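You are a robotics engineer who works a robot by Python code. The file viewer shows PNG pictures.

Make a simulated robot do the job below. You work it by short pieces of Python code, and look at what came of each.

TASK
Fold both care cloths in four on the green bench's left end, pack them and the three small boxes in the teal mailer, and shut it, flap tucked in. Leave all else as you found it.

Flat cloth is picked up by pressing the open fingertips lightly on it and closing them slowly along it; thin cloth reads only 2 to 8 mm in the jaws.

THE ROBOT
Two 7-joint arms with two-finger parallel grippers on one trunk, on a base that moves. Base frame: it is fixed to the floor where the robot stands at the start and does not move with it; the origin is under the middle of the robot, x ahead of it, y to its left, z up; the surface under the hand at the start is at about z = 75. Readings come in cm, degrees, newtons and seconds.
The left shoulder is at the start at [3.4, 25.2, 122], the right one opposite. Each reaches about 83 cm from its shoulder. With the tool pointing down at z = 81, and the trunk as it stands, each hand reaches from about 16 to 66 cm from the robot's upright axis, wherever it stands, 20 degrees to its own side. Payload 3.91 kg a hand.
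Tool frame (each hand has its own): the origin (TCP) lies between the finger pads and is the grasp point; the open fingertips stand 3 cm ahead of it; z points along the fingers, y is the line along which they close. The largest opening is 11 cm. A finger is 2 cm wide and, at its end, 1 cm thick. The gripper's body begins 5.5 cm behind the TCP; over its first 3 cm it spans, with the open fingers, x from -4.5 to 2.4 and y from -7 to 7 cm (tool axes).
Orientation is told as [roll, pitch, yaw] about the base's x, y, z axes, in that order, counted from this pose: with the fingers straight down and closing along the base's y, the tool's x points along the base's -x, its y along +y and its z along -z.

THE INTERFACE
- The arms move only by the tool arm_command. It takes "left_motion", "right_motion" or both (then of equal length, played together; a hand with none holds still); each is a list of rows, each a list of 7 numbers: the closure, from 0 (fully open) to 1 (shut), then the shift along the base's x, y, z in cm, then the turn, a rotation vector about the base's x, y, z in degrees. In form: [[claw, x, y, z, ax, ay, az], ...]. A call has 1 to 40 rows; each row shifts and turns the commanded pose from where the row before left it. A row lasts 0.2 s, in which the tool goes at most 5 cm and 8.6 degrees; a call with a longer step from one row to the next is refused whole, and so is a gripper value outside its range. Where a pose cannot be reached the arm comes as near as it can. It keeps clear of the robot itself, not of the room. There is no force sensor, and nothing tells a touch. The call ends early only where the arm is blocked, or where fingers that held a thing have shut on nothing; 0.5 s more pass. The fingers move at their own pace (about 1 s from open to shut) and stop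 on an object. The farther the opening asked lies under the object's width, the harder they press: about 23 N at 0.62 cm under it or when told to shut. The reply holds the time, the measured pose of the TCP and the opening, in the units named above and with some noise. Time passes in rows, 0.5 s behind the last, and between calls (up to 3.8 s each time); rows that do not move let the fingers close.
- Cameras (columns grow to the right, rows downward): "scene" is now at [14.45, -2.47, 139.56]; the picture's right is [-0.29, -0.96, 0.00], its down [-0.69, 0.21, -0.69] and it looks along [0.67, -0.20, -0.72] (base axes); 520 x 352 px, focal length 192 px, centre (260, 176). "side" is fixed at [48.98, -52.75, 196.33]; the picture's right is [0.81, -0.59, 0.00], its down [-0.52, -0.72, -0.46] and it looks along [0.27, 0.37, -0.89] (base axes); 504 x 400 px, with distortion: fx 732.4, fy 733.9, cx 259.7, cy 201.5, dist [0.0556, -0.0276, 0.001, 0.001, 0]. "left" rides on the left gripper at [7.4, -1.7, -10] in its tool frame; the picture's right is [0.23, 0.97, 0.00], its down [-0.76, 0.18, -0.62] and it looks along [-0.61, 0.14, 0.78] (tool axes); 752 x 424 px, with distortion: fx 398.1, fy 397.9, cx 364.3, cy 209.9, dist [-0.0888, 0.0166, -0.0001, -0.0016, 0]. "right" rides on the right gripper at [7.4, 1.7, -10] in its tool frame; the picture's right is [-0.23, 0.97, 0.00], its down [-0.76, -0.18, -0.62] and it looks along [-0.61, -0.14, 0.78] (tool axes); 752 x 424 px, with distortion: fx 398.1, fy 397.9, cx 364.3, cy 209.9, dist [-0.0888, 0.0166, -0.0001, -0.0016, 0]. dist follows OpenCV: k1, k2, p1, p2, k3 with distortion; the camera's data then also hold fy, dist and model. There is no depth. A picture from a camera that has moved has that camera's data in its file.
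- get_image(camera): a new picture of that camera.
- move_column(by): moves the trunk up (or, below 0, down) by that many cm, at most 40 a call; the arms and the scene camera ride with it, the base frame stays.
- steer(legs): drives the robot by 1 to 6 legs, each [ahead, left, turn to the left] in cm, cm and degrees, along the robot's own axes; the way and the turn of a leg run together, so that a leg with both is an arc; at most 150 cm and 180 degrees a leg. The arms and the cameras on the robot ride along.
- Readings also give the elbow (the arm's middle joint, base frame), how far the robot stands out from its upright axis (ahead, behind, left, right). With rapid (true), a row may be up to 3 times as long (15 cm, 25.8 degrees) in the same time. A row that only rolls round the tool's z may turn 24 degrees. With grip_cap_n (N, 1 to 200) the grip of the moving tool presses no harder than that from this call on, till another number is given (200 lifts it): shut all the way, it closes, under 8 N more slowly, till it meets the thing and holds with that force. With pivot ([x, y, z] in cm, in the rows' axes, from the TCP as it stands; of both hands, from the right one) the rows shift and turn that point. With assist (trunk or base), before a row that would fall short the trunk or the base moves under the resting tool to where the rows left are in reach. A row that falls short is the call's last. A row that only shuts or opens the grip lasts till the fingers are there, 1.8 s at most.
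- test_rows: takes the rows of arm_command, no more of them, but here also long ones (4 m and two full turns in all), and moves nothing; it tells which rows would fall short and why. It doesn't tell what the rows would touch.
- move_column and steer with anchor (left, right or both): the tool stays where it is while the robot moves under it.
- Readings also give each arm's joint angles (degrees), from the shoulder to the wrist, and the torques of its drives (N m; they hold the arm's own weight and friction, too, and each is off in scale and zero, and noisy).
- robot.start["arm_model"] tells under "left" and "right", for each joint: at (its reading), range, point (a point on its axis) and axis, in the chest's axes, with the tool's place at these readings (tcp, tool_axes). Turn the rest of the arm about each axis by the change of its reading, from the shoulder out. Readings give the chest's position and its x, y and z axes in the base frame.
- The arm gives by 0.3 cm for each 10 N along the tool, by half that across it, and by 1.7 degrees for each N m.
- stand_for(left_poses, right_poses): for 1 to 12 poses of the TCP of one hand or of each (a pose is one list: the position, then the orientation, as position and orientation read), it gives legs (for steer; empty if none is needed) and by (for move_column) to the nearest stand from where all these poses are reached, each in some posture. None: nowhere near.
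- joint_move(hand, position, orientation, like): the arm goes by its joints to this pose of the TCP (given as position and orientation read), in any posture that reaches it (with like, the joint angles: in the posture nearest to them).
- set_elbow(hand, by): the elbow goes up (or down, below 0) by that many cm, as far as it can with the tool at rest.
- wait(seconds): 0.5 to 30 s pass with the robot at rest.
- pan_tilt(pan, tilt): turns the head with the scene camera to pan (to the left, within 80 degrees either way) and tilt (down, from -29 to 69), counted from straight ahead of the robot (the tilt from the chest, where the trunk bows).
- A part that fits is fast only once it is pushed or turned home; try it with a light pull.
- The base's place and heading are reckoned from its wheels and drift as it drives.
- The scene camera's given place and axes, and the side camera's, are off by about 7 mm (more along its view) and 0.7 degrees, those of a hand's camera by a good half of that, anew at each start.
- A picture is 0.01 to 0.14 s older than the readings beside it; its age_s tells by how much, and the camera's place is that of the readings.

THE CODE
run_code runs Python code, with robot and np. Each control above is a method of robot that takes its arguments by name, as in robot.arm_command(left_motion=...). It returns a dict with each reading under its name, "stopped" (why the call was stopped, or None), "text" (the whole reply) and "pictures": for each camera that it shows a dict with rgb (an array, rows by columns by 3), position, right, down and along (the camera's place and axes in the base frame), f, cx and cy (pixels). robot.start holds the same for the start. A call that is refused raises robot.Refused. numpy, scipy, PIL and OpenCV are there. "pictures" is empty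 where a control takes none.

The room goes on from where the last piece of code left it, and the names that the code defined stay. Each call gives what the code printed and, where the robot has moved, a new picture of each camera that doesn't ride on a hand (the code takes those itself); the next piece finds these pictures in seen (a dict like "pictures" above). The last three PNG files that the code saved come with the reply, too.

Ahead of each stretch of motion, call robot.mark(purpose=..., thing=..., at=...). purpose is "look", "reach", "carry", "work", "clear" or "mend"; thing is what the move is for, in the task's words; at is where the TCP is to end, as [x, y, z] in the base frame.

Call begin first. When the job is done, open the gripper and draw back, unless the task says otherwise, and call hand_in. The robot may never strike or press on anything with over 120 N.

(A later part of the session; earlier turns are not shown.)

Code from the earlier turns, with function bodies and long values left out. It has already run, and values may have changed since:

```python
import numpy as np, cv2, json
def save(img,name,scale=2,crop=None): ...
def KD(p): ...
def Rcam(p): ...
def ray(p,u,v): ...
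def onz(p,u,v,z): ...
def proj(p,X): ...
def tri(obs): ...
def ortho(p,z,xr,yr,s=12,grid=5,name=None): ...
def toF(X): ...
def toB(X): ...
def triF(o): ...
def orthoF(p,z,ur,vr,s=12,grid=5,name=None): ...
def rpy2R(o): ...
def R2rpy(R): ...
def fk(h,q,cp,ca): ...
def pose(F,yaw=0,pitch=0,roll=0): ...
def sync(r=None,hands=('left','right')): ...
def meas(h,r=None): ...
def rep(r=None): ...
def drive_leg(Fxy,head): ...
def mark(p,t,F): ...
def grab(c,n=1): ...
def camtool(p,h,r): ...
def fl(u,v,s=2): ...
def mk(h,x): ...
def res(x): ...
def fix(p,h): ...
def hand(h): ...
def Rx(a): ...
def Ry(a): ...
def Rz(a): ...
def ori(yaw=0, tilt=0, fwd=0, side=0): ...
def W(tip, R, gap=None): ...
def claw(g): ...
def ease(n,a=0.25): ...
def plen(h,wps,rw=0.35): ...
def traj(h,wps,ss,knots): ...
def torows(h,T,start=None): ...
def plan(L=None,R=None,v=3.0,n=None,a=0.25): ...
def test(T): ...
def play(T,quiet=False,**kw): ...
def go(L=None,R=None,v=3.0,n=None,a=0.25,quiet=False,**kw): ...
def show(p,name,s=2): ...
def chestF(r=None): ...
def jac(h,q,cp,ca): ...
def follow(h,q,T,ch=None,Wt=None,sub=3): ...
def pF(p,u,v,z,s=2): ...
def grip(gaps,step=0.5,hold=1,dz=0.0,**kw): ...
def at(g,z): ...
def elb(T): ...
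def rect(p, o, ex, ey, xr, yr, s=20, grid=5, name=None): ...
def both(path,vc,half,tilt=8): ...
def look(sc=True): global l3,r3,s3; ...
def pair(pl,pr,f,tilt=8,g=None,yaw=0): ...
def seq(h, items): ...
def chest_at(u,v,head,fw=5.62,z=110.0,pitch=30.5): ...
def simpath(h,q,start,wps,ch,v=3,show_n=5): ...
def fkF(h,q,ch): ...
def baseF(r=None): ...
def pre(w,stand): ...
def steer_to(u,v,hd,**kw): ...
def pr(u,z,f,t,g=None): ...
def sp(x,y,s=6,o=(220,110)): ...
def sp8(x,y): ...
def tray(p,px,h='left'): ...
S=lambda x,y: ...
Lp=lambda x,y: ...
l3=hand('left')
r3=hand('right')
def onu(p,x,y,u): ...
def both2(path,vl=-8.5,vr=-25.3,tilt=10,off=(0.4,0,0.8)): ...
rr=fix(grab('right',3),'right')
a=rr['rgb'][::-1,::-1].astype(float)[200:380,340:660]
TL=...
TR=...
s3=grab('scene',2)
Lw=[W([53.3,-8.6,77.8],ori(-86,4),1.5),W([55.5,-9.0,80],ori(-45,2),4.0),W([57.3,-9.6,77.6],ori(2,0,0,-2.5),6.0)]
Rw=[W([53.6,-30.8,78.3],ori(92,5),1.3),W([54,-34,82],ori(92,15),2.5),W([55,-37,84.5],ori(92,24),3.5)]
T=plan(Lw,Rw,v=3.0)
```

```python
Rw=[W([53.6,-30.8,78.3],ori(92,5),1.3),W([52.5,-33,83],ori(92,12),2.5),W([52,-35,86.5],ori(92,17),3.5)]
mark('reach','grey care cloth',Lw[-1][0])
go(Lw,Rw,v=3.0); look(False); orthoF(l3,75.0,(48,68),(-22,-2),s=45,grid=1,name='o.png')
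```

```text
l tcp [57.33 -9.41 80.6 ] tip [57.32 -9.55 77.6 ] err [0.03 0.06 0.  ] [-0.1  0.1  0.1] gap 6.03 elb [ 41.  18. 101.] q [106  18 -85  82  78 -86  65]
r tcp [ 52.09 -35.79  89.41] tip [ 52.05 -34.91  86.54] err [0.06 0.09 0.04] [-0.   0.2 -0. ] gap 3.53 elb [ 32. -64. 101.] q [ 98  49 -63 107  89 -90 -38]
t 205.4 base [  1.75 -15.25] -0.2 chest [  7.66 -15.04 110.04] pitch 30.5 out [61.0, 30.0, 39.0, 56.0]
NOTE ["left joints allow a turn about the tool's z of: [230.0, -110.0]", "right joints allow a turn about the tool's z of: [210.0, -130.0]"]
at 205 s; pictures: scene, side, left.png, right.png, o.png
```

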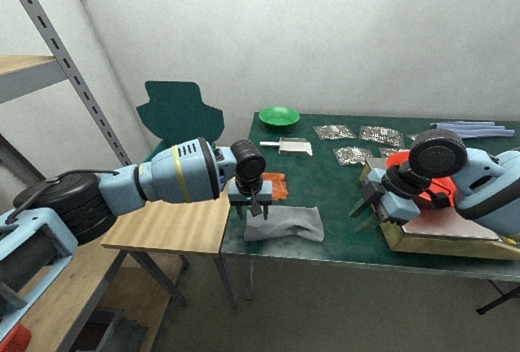

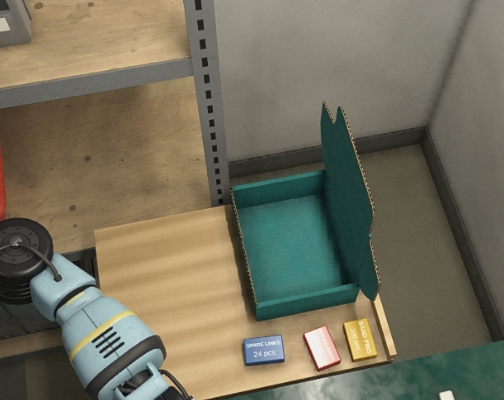

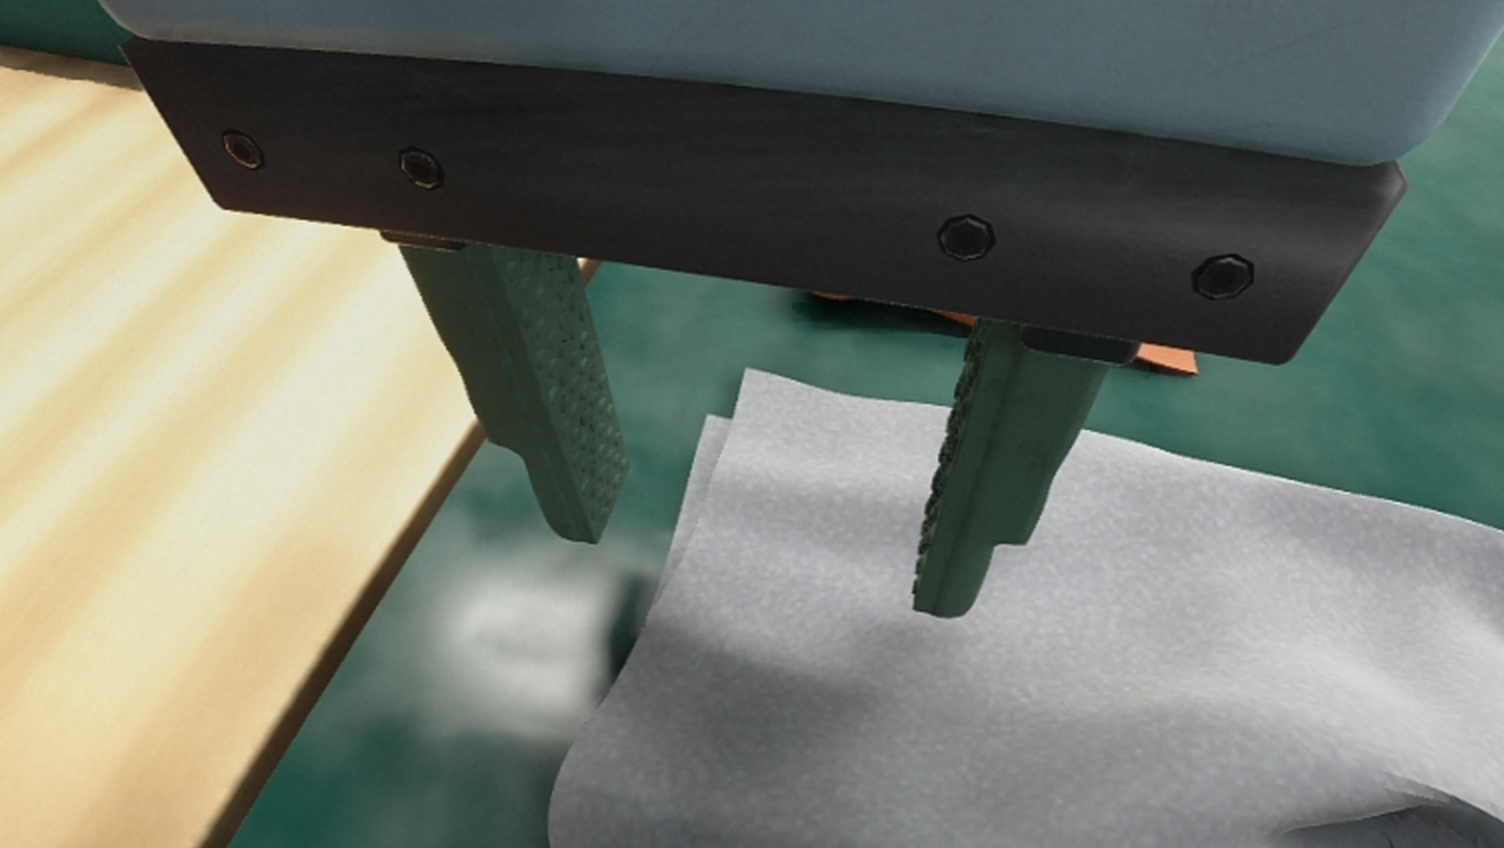

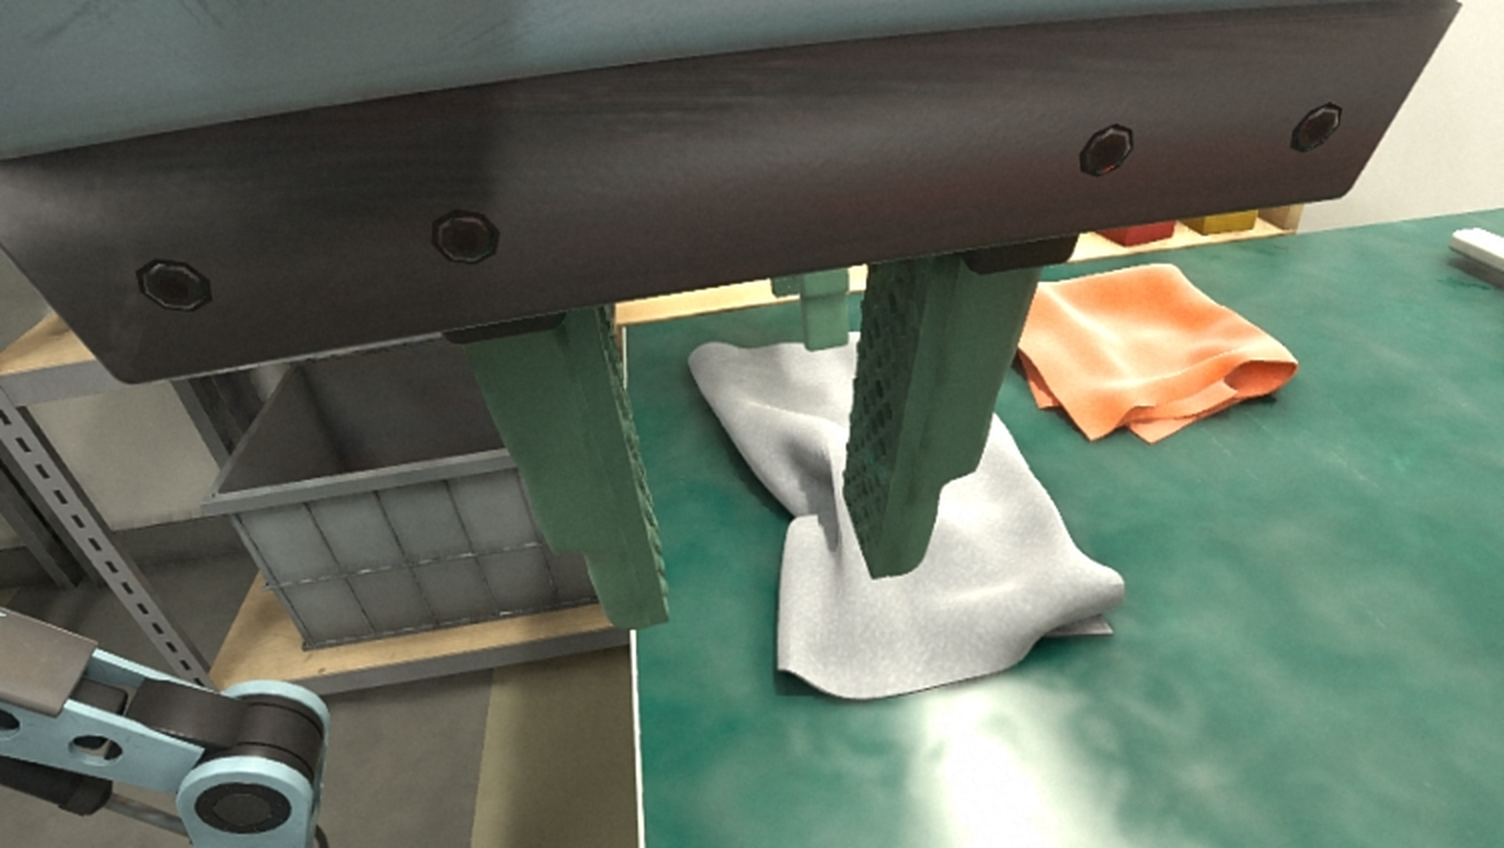

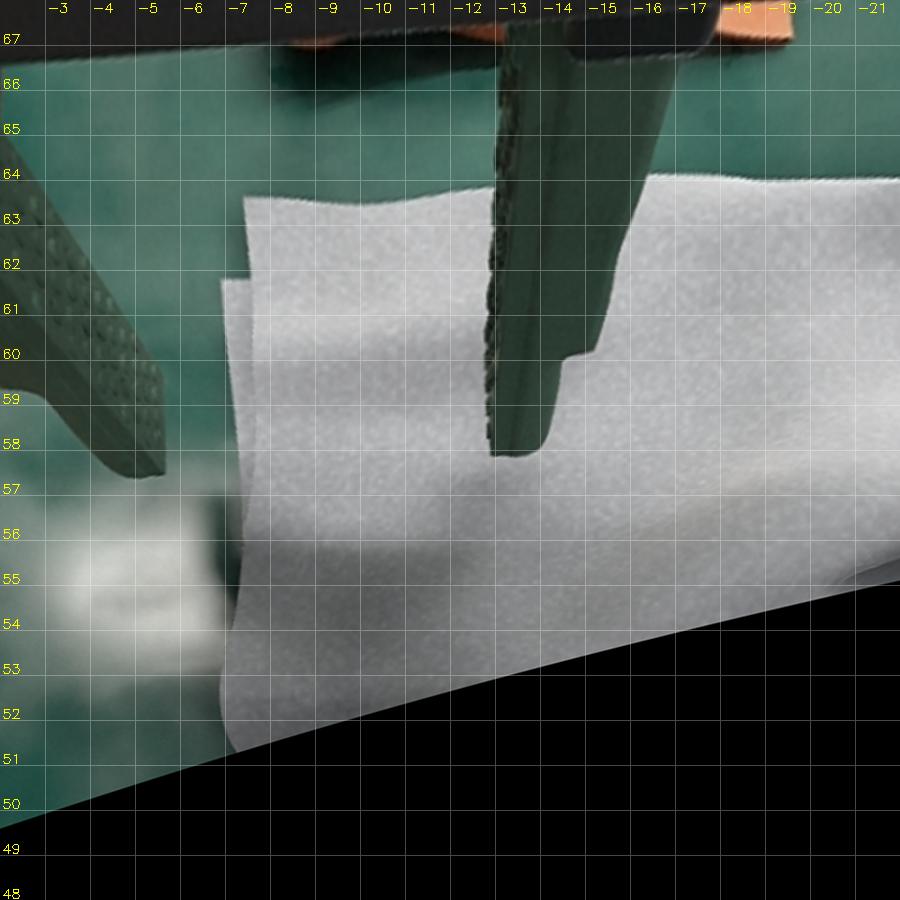

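```python
Q=ori(3,0,0,-2.6)
mark('work','grey care cloth',[57.6,-11.1,77.7])
T=seq('left',[([57.6,-10.1,75.7],Q,6.0,2),([57.6,-10.1,74.68],Q,6.0,2),([57.65,-11.3,74.62],Q,3.7,5)])
play({'left':T}); look(False)
```

```text
l tcp [ 57.65 -10.96  77.75] tip [ 57.64 -11.1   74.75] err [0.   0.2  0.13] [-0.   0.2 -0.1] gap 3.57 elb [ 41.  16. 100.] q [104  15 -87  77  76 -83  65]
r tcp [ 52.07 -35.75  89.45] tip [ 52.03 -34.88  86.58] err [0.03 0.12 0.08] [-0.   0.2 -0. ] gap 3.53 elb [ 32. -64. 101.] q [ 98  49 -63 107  89 -90 -38]
t 207.5 base [  1.75 -15.25] -0.2 chest [  7.65 -15.03 110.04] pitch 30.4 out [61.0, 30.0, 37.0, 56.0]
NOTE ["left joints allow a turn about the tool's z of: [230.0, -110.0]"]
at 208 s; pictures: scene, side, left.png, right.png
```

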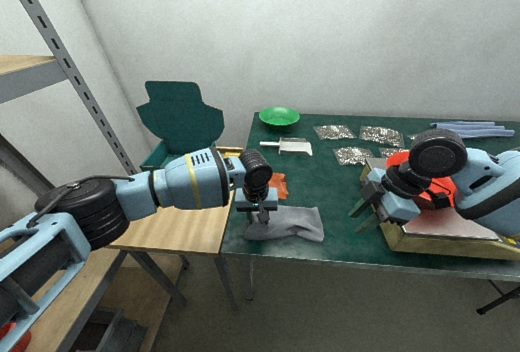

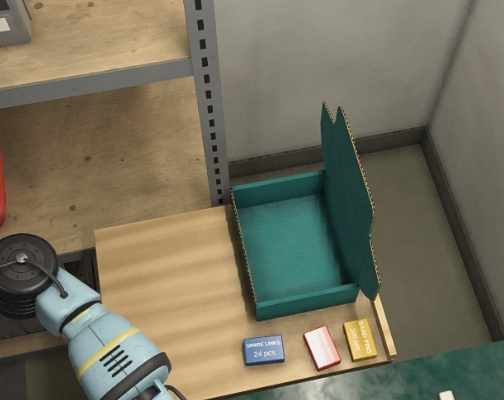

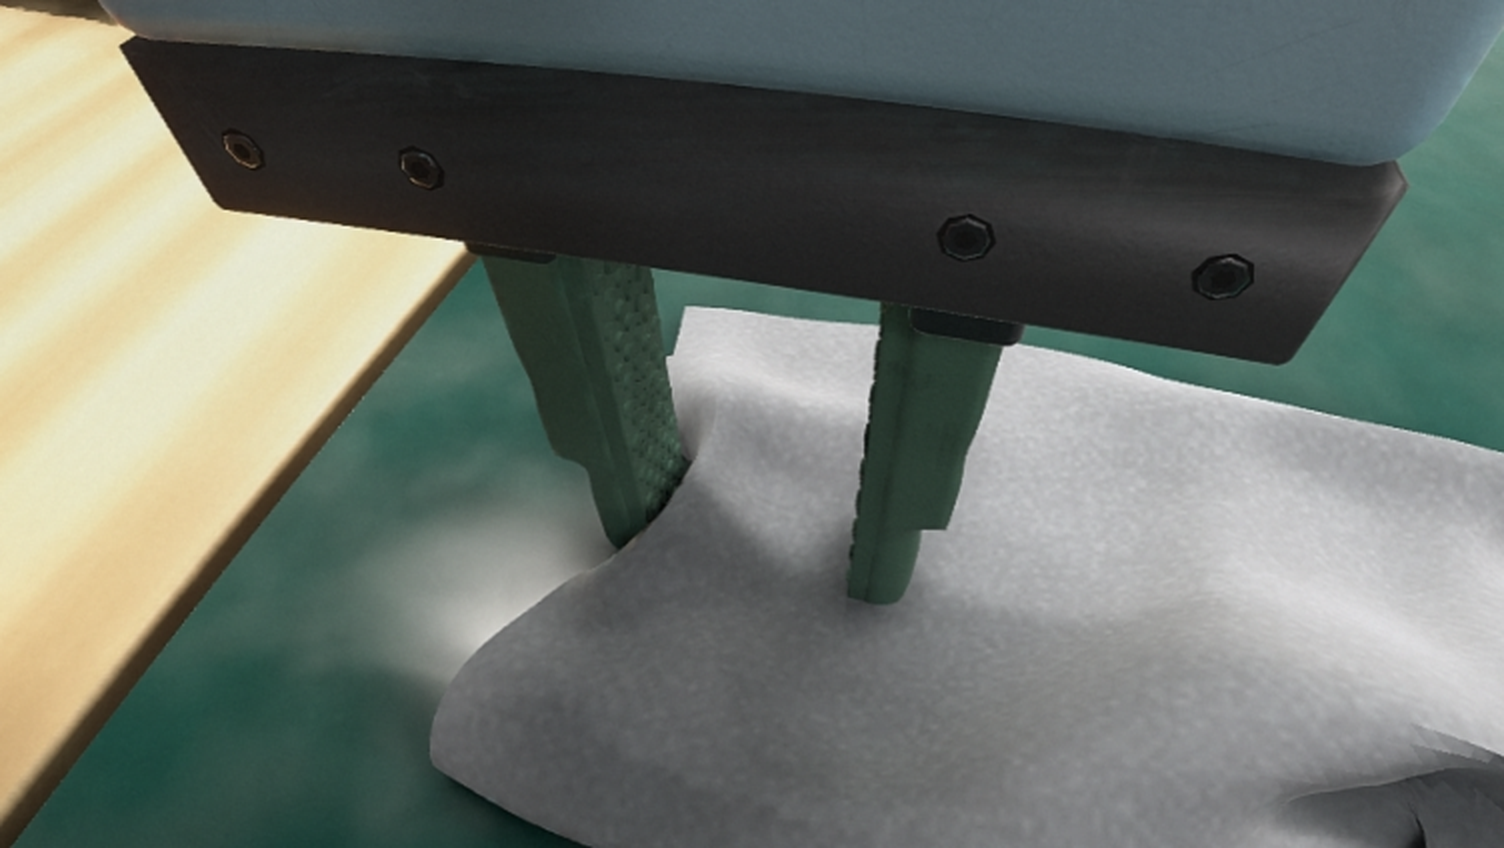

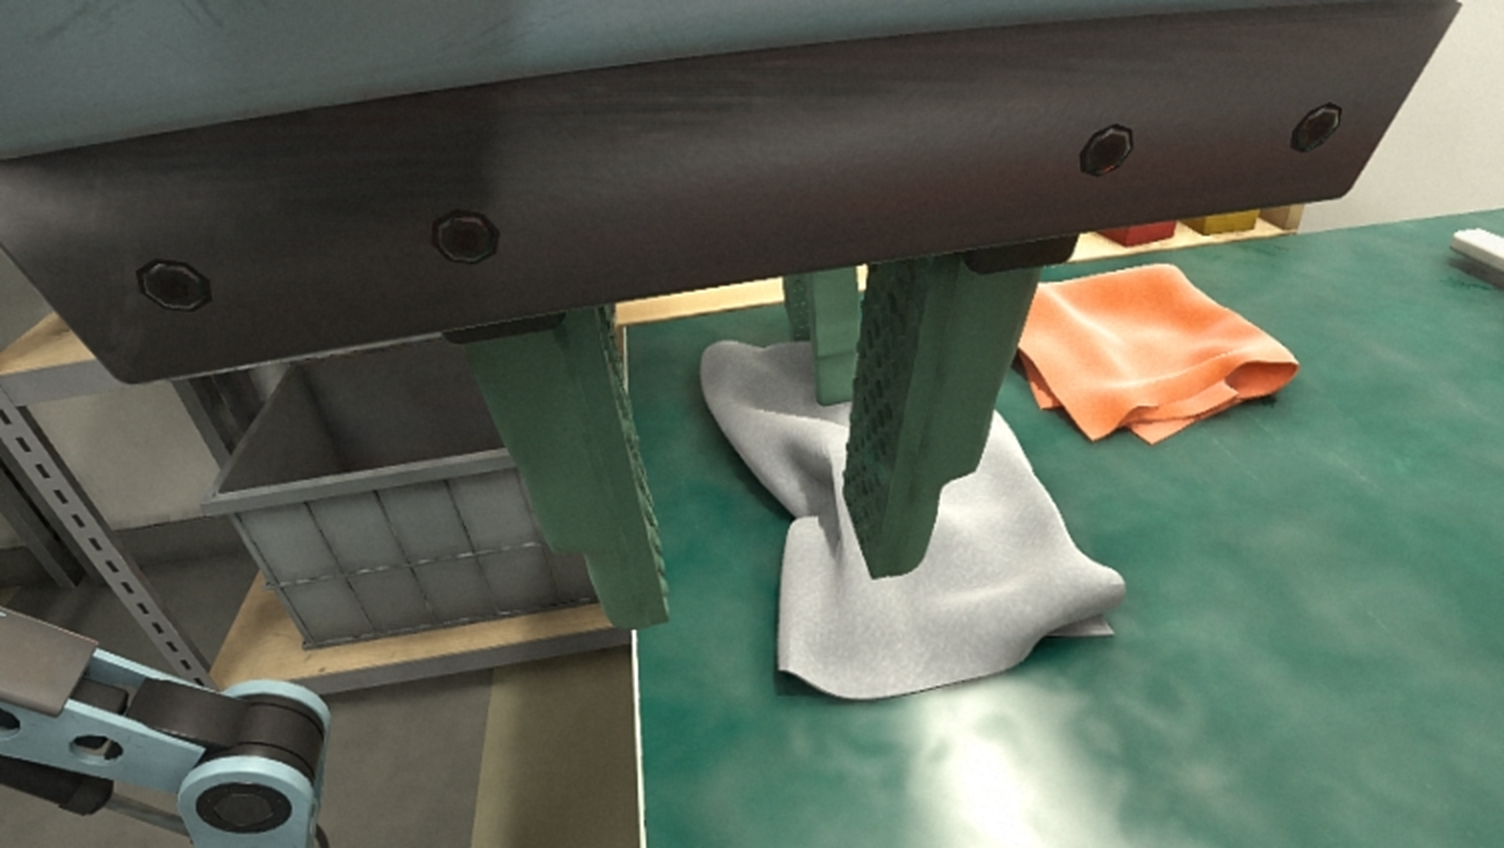

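```python
Q=ori(3,0,0,-2.4)
T=seq('left',[([57.67,-11.5,74.5],Q,3.2,1),([57.75,-12.9,74.5],Q,0.3,6),([57.75,-12.9,74.5],Q,0.0,1)])
play({'left':T}); look(False)
```

```text
l tcp [ 57.83 -12.56  77.75] tip [ 57.82 -12.68  74.75] err [0.08 0.21 0.25] [ 0.2  0.1 -0.2] gap 0.48 elb [ 41.  14. 100.] q [104  12 -87  74  76 -84  66]
r tcp [ 52.03 -35.74  89.47] tip [ 51.99 -34.86  86.6 ] err [-0.    0.14  0.1 ] [-0.   0.2 -0. ] gap 3.53 elb [ 32. -64. 101.] q [ 98  49 -63 107  89 -90 -38]
t 209.3 base [  1.75 -15.25] -0.2 chest [  7.62 -15.04 110.05] pitch 30.4 out [61.0, 31.0, 36.0, 56.0]
NOTE ["left joints allow a turn about the tool's z of: [240.0, -110.0]"]
at 209 s; pictures: scene, side, left.png, right.png
```

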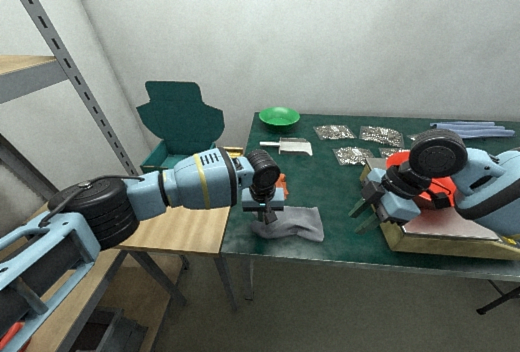

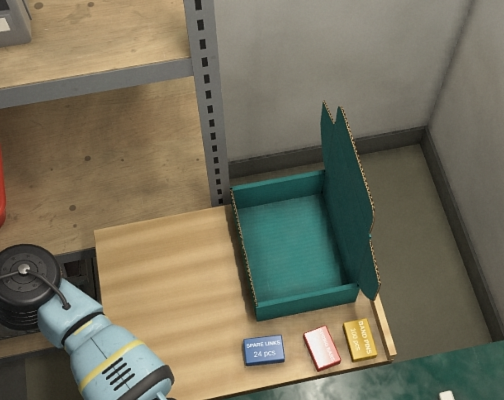

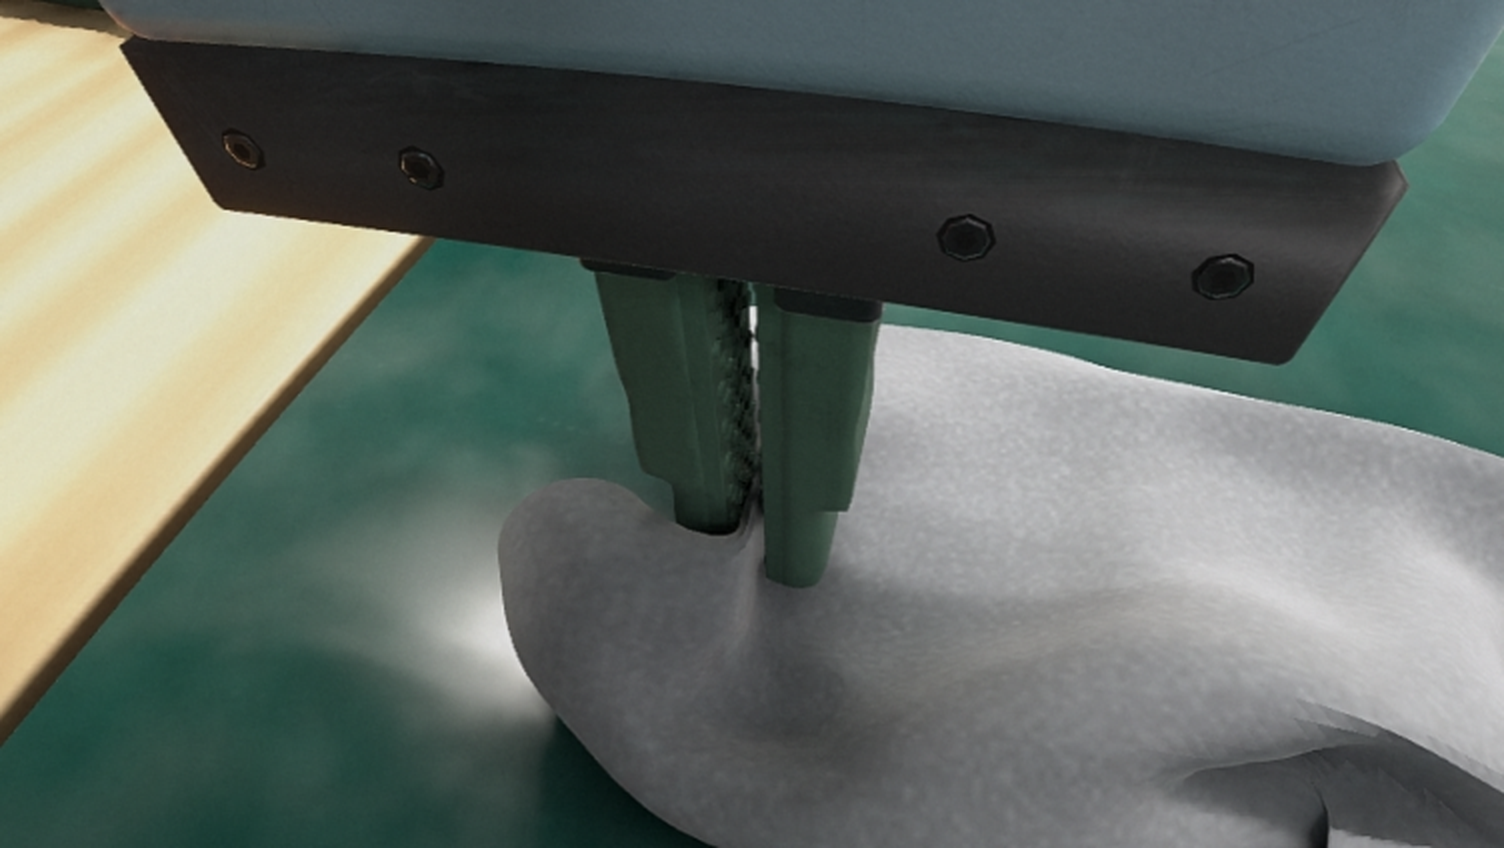

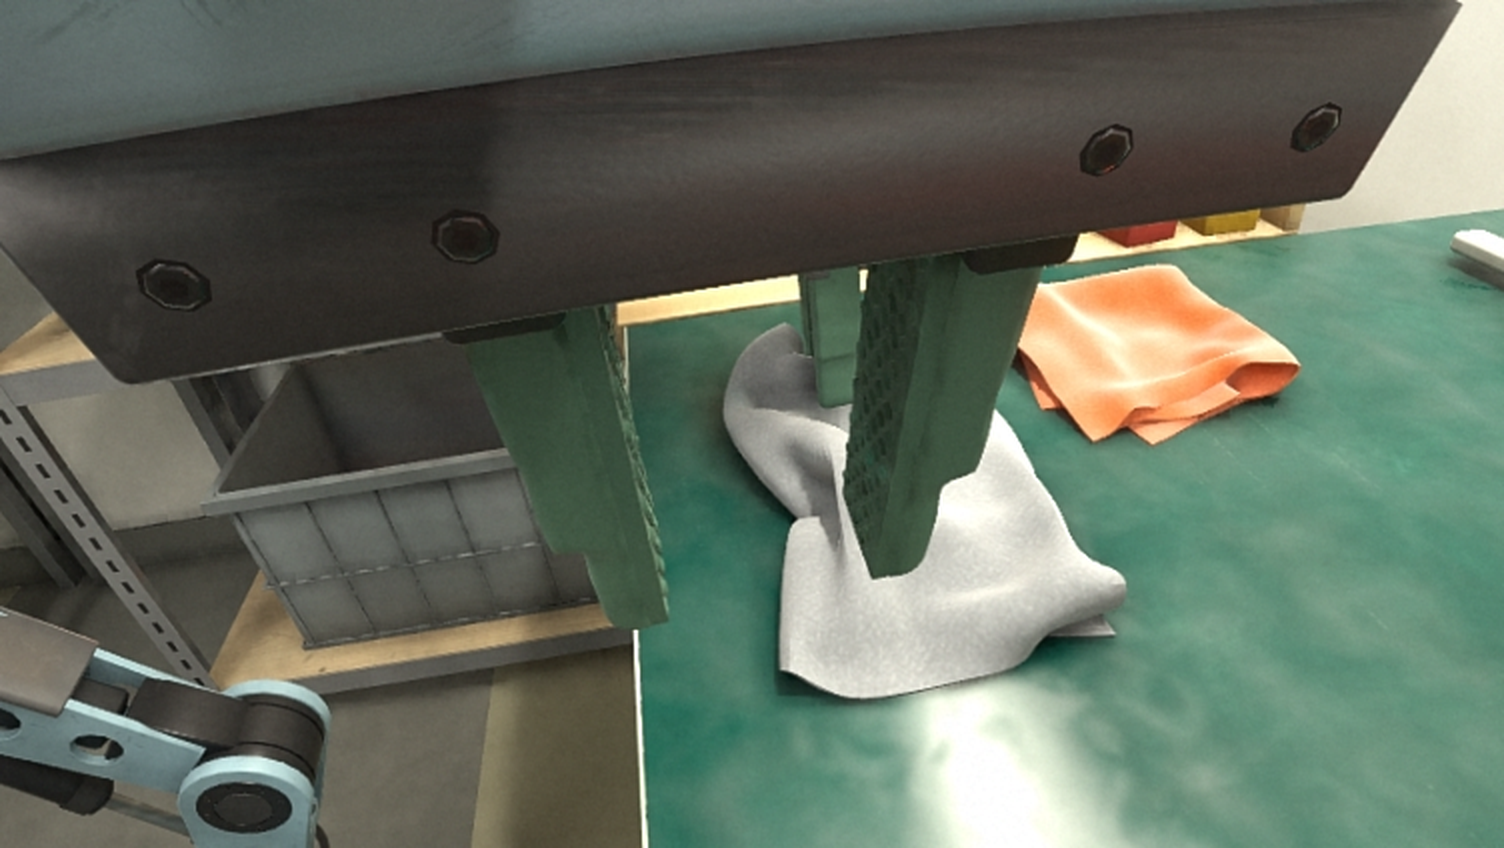

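```python
mark('work','grey care cloth',[57.8,-12.7,84])
play({'left':seq('left',[([57.8,-12.9,76.2],Q,0,2),([57.8,-13.2,81],ori(2,0,0,-5),0,3)])}); look(False); s3=grab('scene',2); save(s3['rgb'],'scene.png',6,(210,140,370,280))
```

```text
l tcp [ 57.8  -12.87  84.02] tip [ 57.78 -13.14  81.03] err [-0.    0.07  0.03] [-0.2  0.2 -0.1] gap 0.44 elb [ 42.  15. 103.] q [109  14 -83  79  80 -87  66]
r tcp [ 52.03 -35.78  89.45] tip [ 51.99 -34.9   86.58] err [0.   0.1  0.08] [-0.   0.2 -0. ] gap 3.53 elb [ 32. -64. 101.] q [ 98  49 -63 107  89 -90 -38]
t 210.7 base [  1.75 -15.25] -0.2 chest [  7.66 -15.08 110.07] pitch 30.4 out [61.0, 30.0, 37.0, 56.0]
NOTE ["left joints allow a turn about the tool's z of: [230.0, -110.0]"]
at 211 s; pictures: scene, side, left.png, right.png, scene.png
```

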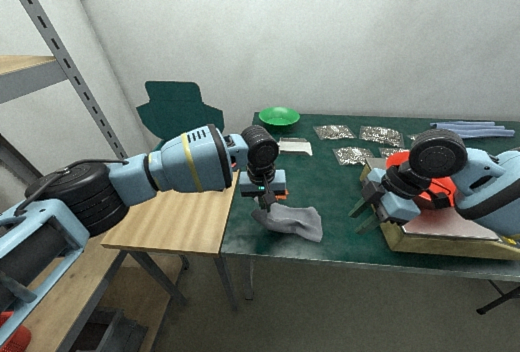

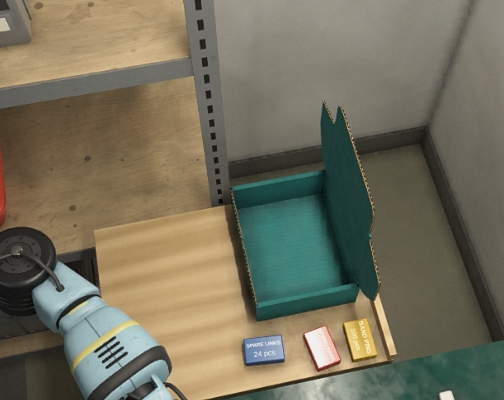

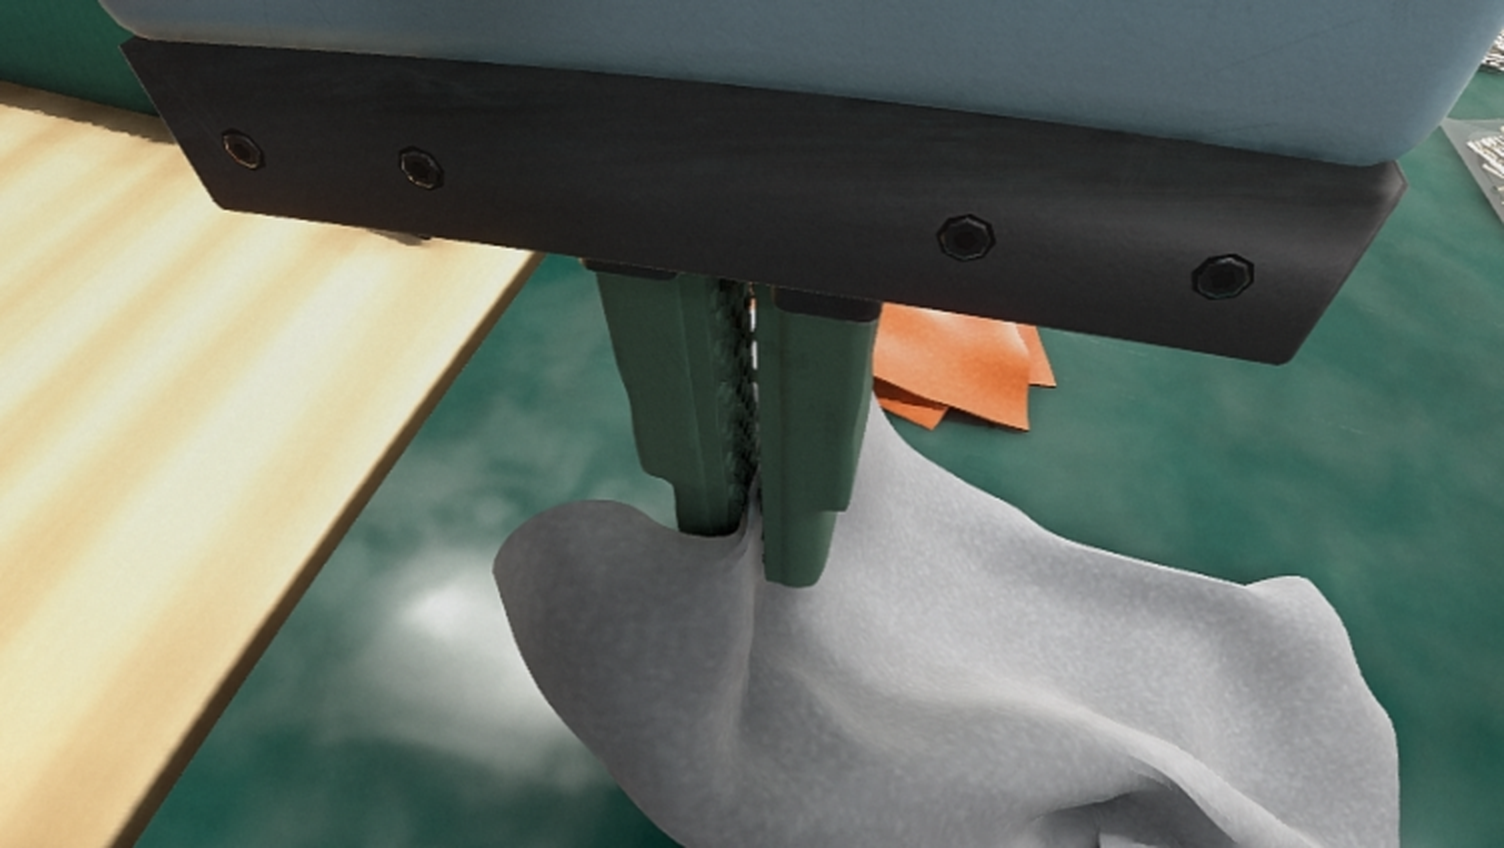

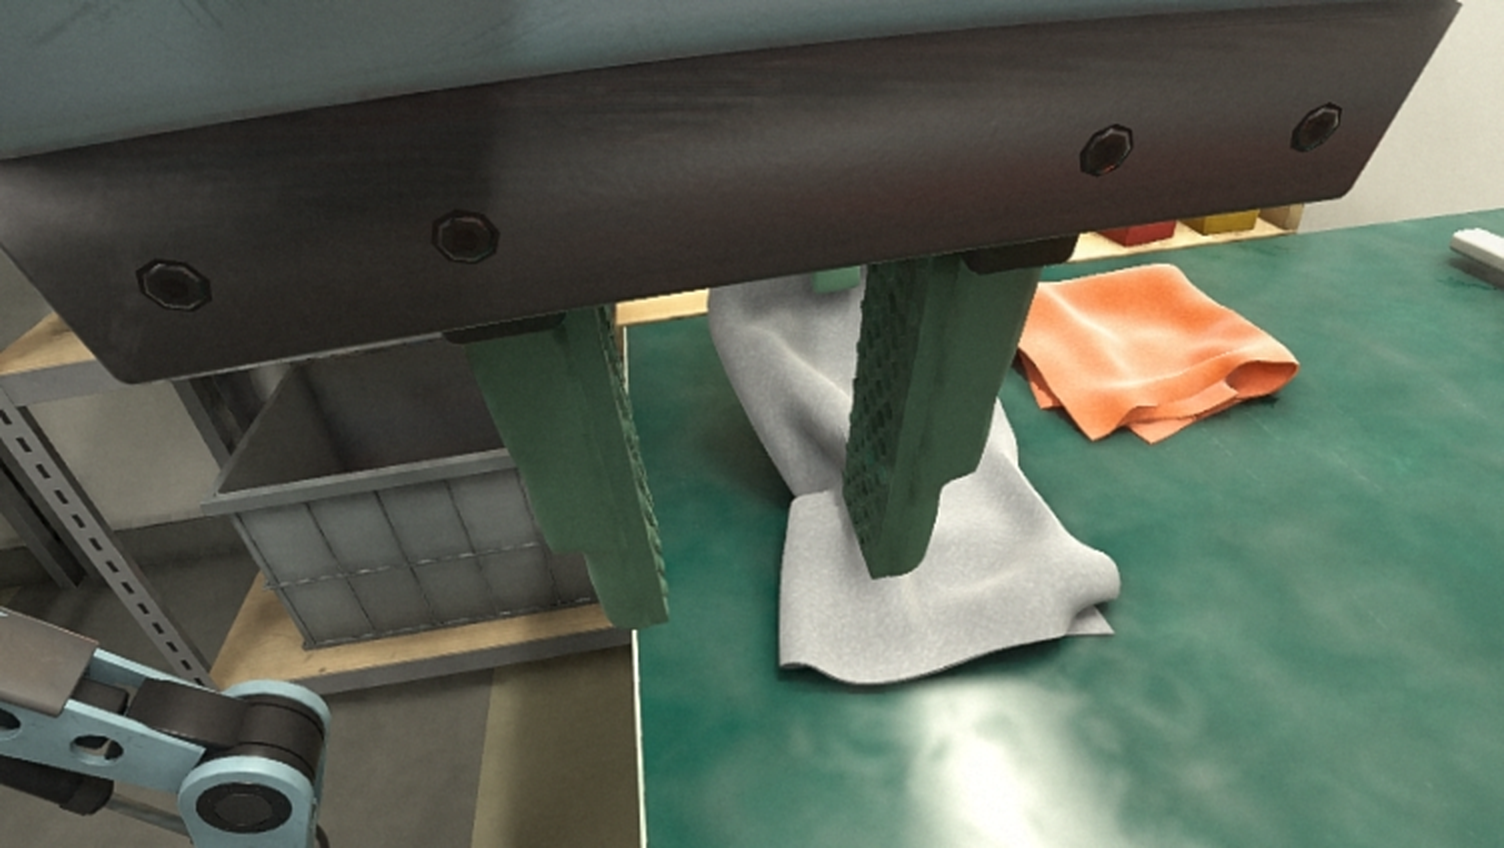

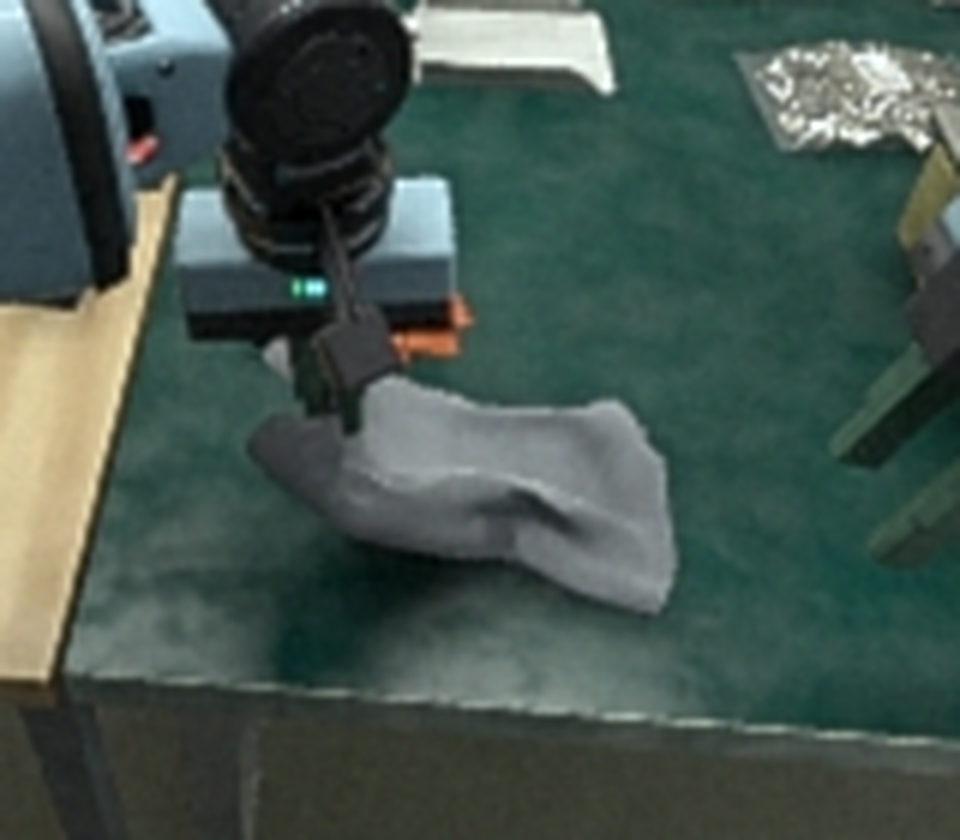

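```python
up=[W([57.8,-12,88],ori(1,0,0,-12),0),W([57.6,-8.5,94.5],ori(0,0,0,-18),0),W([57.5,-5.0,97.8],ori(0,0,0,-20),0)]
T=plan(up,None,v=2.6); test(T); elb(T)
mark('work','grey care cloth',up[-1][0])
play(T); look(False); s3=grab('scene',2); save(s3['rgb'],'scene.png',7,(190,120,330,260))
```

```text
test 10 rows: every row is in reach
l 0 elb [ 42.  15. 103.] wr [ 58. -11. 104.] q [109.  14. -82.  80.  81. -87.  66.] e 0.0
l 2 elb [ 42.  17. 104.] wr [ 58.  -9. 108.] q [111.  18. -79.  83.  84. -88.  65.] e 0.0
l 3 elb [ 42.  18. 105.] wr [ 58.  -7. 110.] q [112.  20. -77.  84.  86. -89.  65.] e 0.0
l 4 elb [ 41.  20. 106.] wr [ 58.  -6. 112.] q [113.  22. -75.  86.  88. -89.  64.] e 0.0
l 6 elb [ 40.  22. 107.] wr [ 58.  -2. 115.] q [115.  27. -71.  89.  93. -91.  62.] e 0.0
l 8 elb [ 39.  25. 108.] wr [ 58.   2. 118.] q [116.  31. -68.  90.  96. -93.  60.] e 0.0
l 9 elb [ 39.  25. 108.] wr [ 58.   3. 118.] q [116.  31. -67.  90.  97. -93.  59.] e 0.0
l tcp [ 57.43  -3.97 100.62] tip [57.42 -4.99 97.8 ] err [-0.07  0.    0.  ] [0.2 0.1 0.2] gap 0.44 elb [ 39.  25. 108.] q [116  31 -67  90  96 -94  60]
r tcp [ 52.04 -35.79  89.44] tip [ 52.   -34.91  86.57] err [0.01 0.09 0.07] [-0.   0.2 -0. ] gap 3.53 elb [ 32. -64. 101.] q [ 98  49 -63 107  89 -90 -38]
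t 213.3 base [  1.75 -15.25] -0.2 chest [  7.65 -15.06 110.04] pitch 30.5 out [61.0, 30.0, 48.0, 56.0]
NOTE ["left joints allow a turn about the tool's z of: [230.0, -110.0]"]
at 214 s; pictures: scene, side, left.png, right.png, scene.png
```

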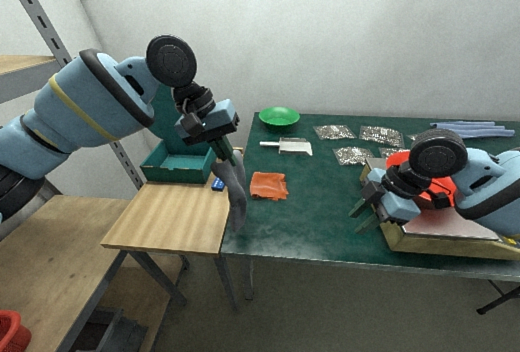

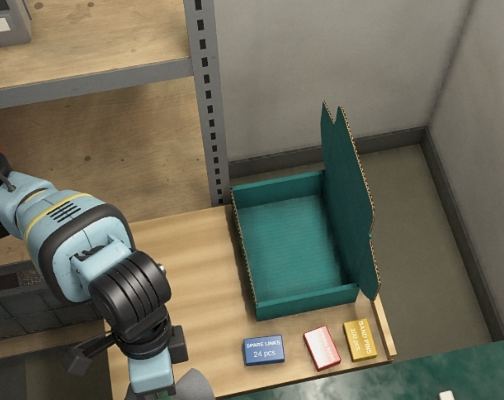

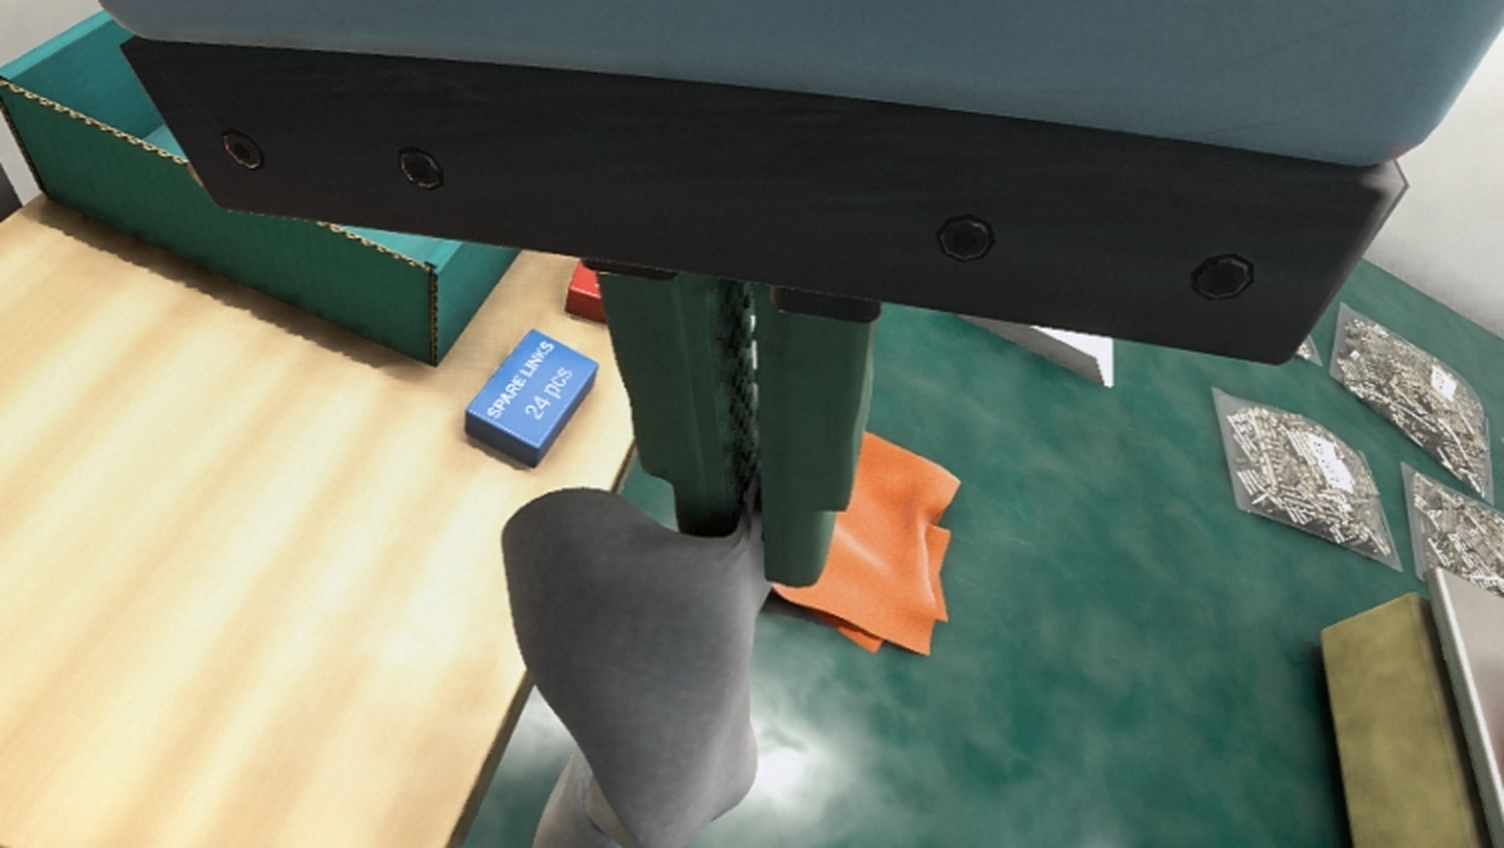

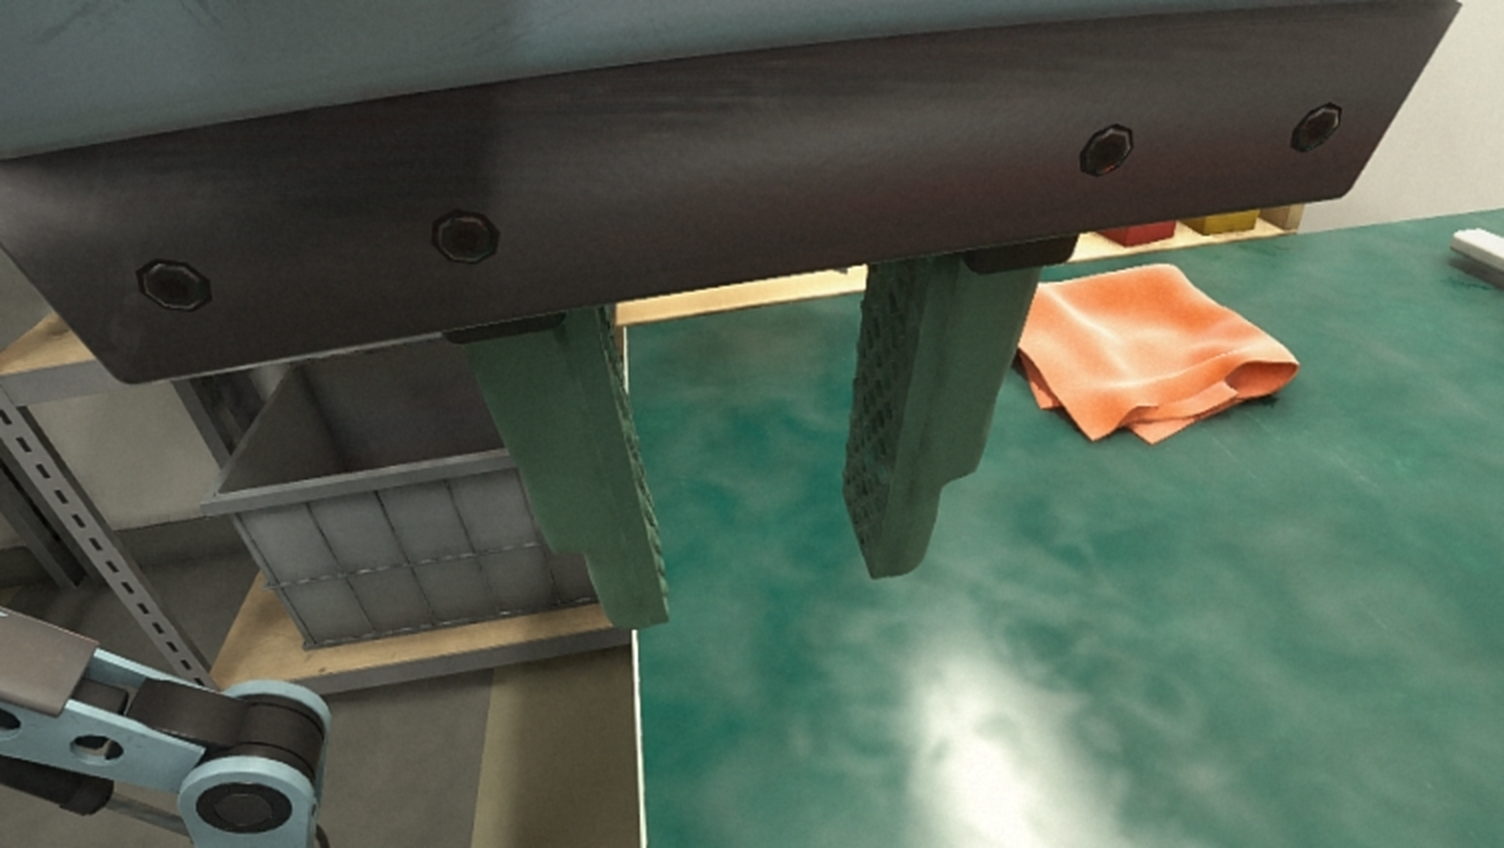

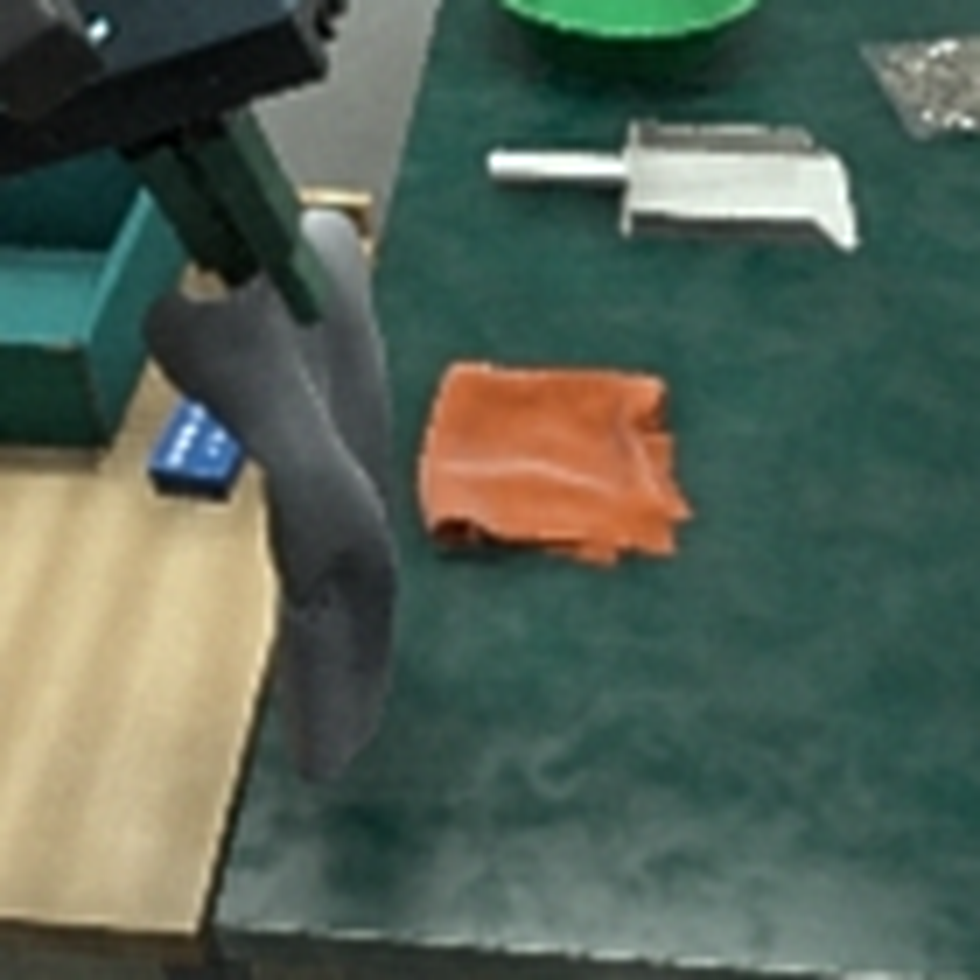

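```python
ss=grab('scene',4); r3=hand('right')
save(np.clip((ss['rgb'][140:260,200:290].astype(float)-10)*1.9,0,255).astype(np.uint8),'scene.png',9)
for nm,px in [('near corner',(320,778)),('dent',(310,603)),('right low',(385,700))]:
    x,y=sp(*px,7,(190,120)); print(nm,[onu(ss,x+0.3,y+4.0,u).round(1) for u in(52,54,58,62)])
a=r3['rgb'][::-1,::-1][110:220,290:450]; save(a,'right.png',6)
print(pF(r3,780,345,75.4), pF(r3,850,272,79))
```

```text
near corner [array([52. , -5.2, 78.4]), array([54. , -4.5, 75. ]), array([58. , -3.2, 68.2]), array([62. , -1.9, 61.3])]
dent [array([52. , -5.8, 89.6]), array([54. , -5.2, 87. ]), array([58. , -3.9, 81.7]), array([62. , -2.7, 76.5])]
right low [array([52. , -8.1, 84.2]), array([54. , -7.6, 81.2]), array([58. , -6.7, 75.1]), array([62. , -5.8, 69.1])]
[56.92 -7.26 75.4 ] [61.06 -6.92 79.  ]
at 214 s; pictures: scene.png, right.png
```

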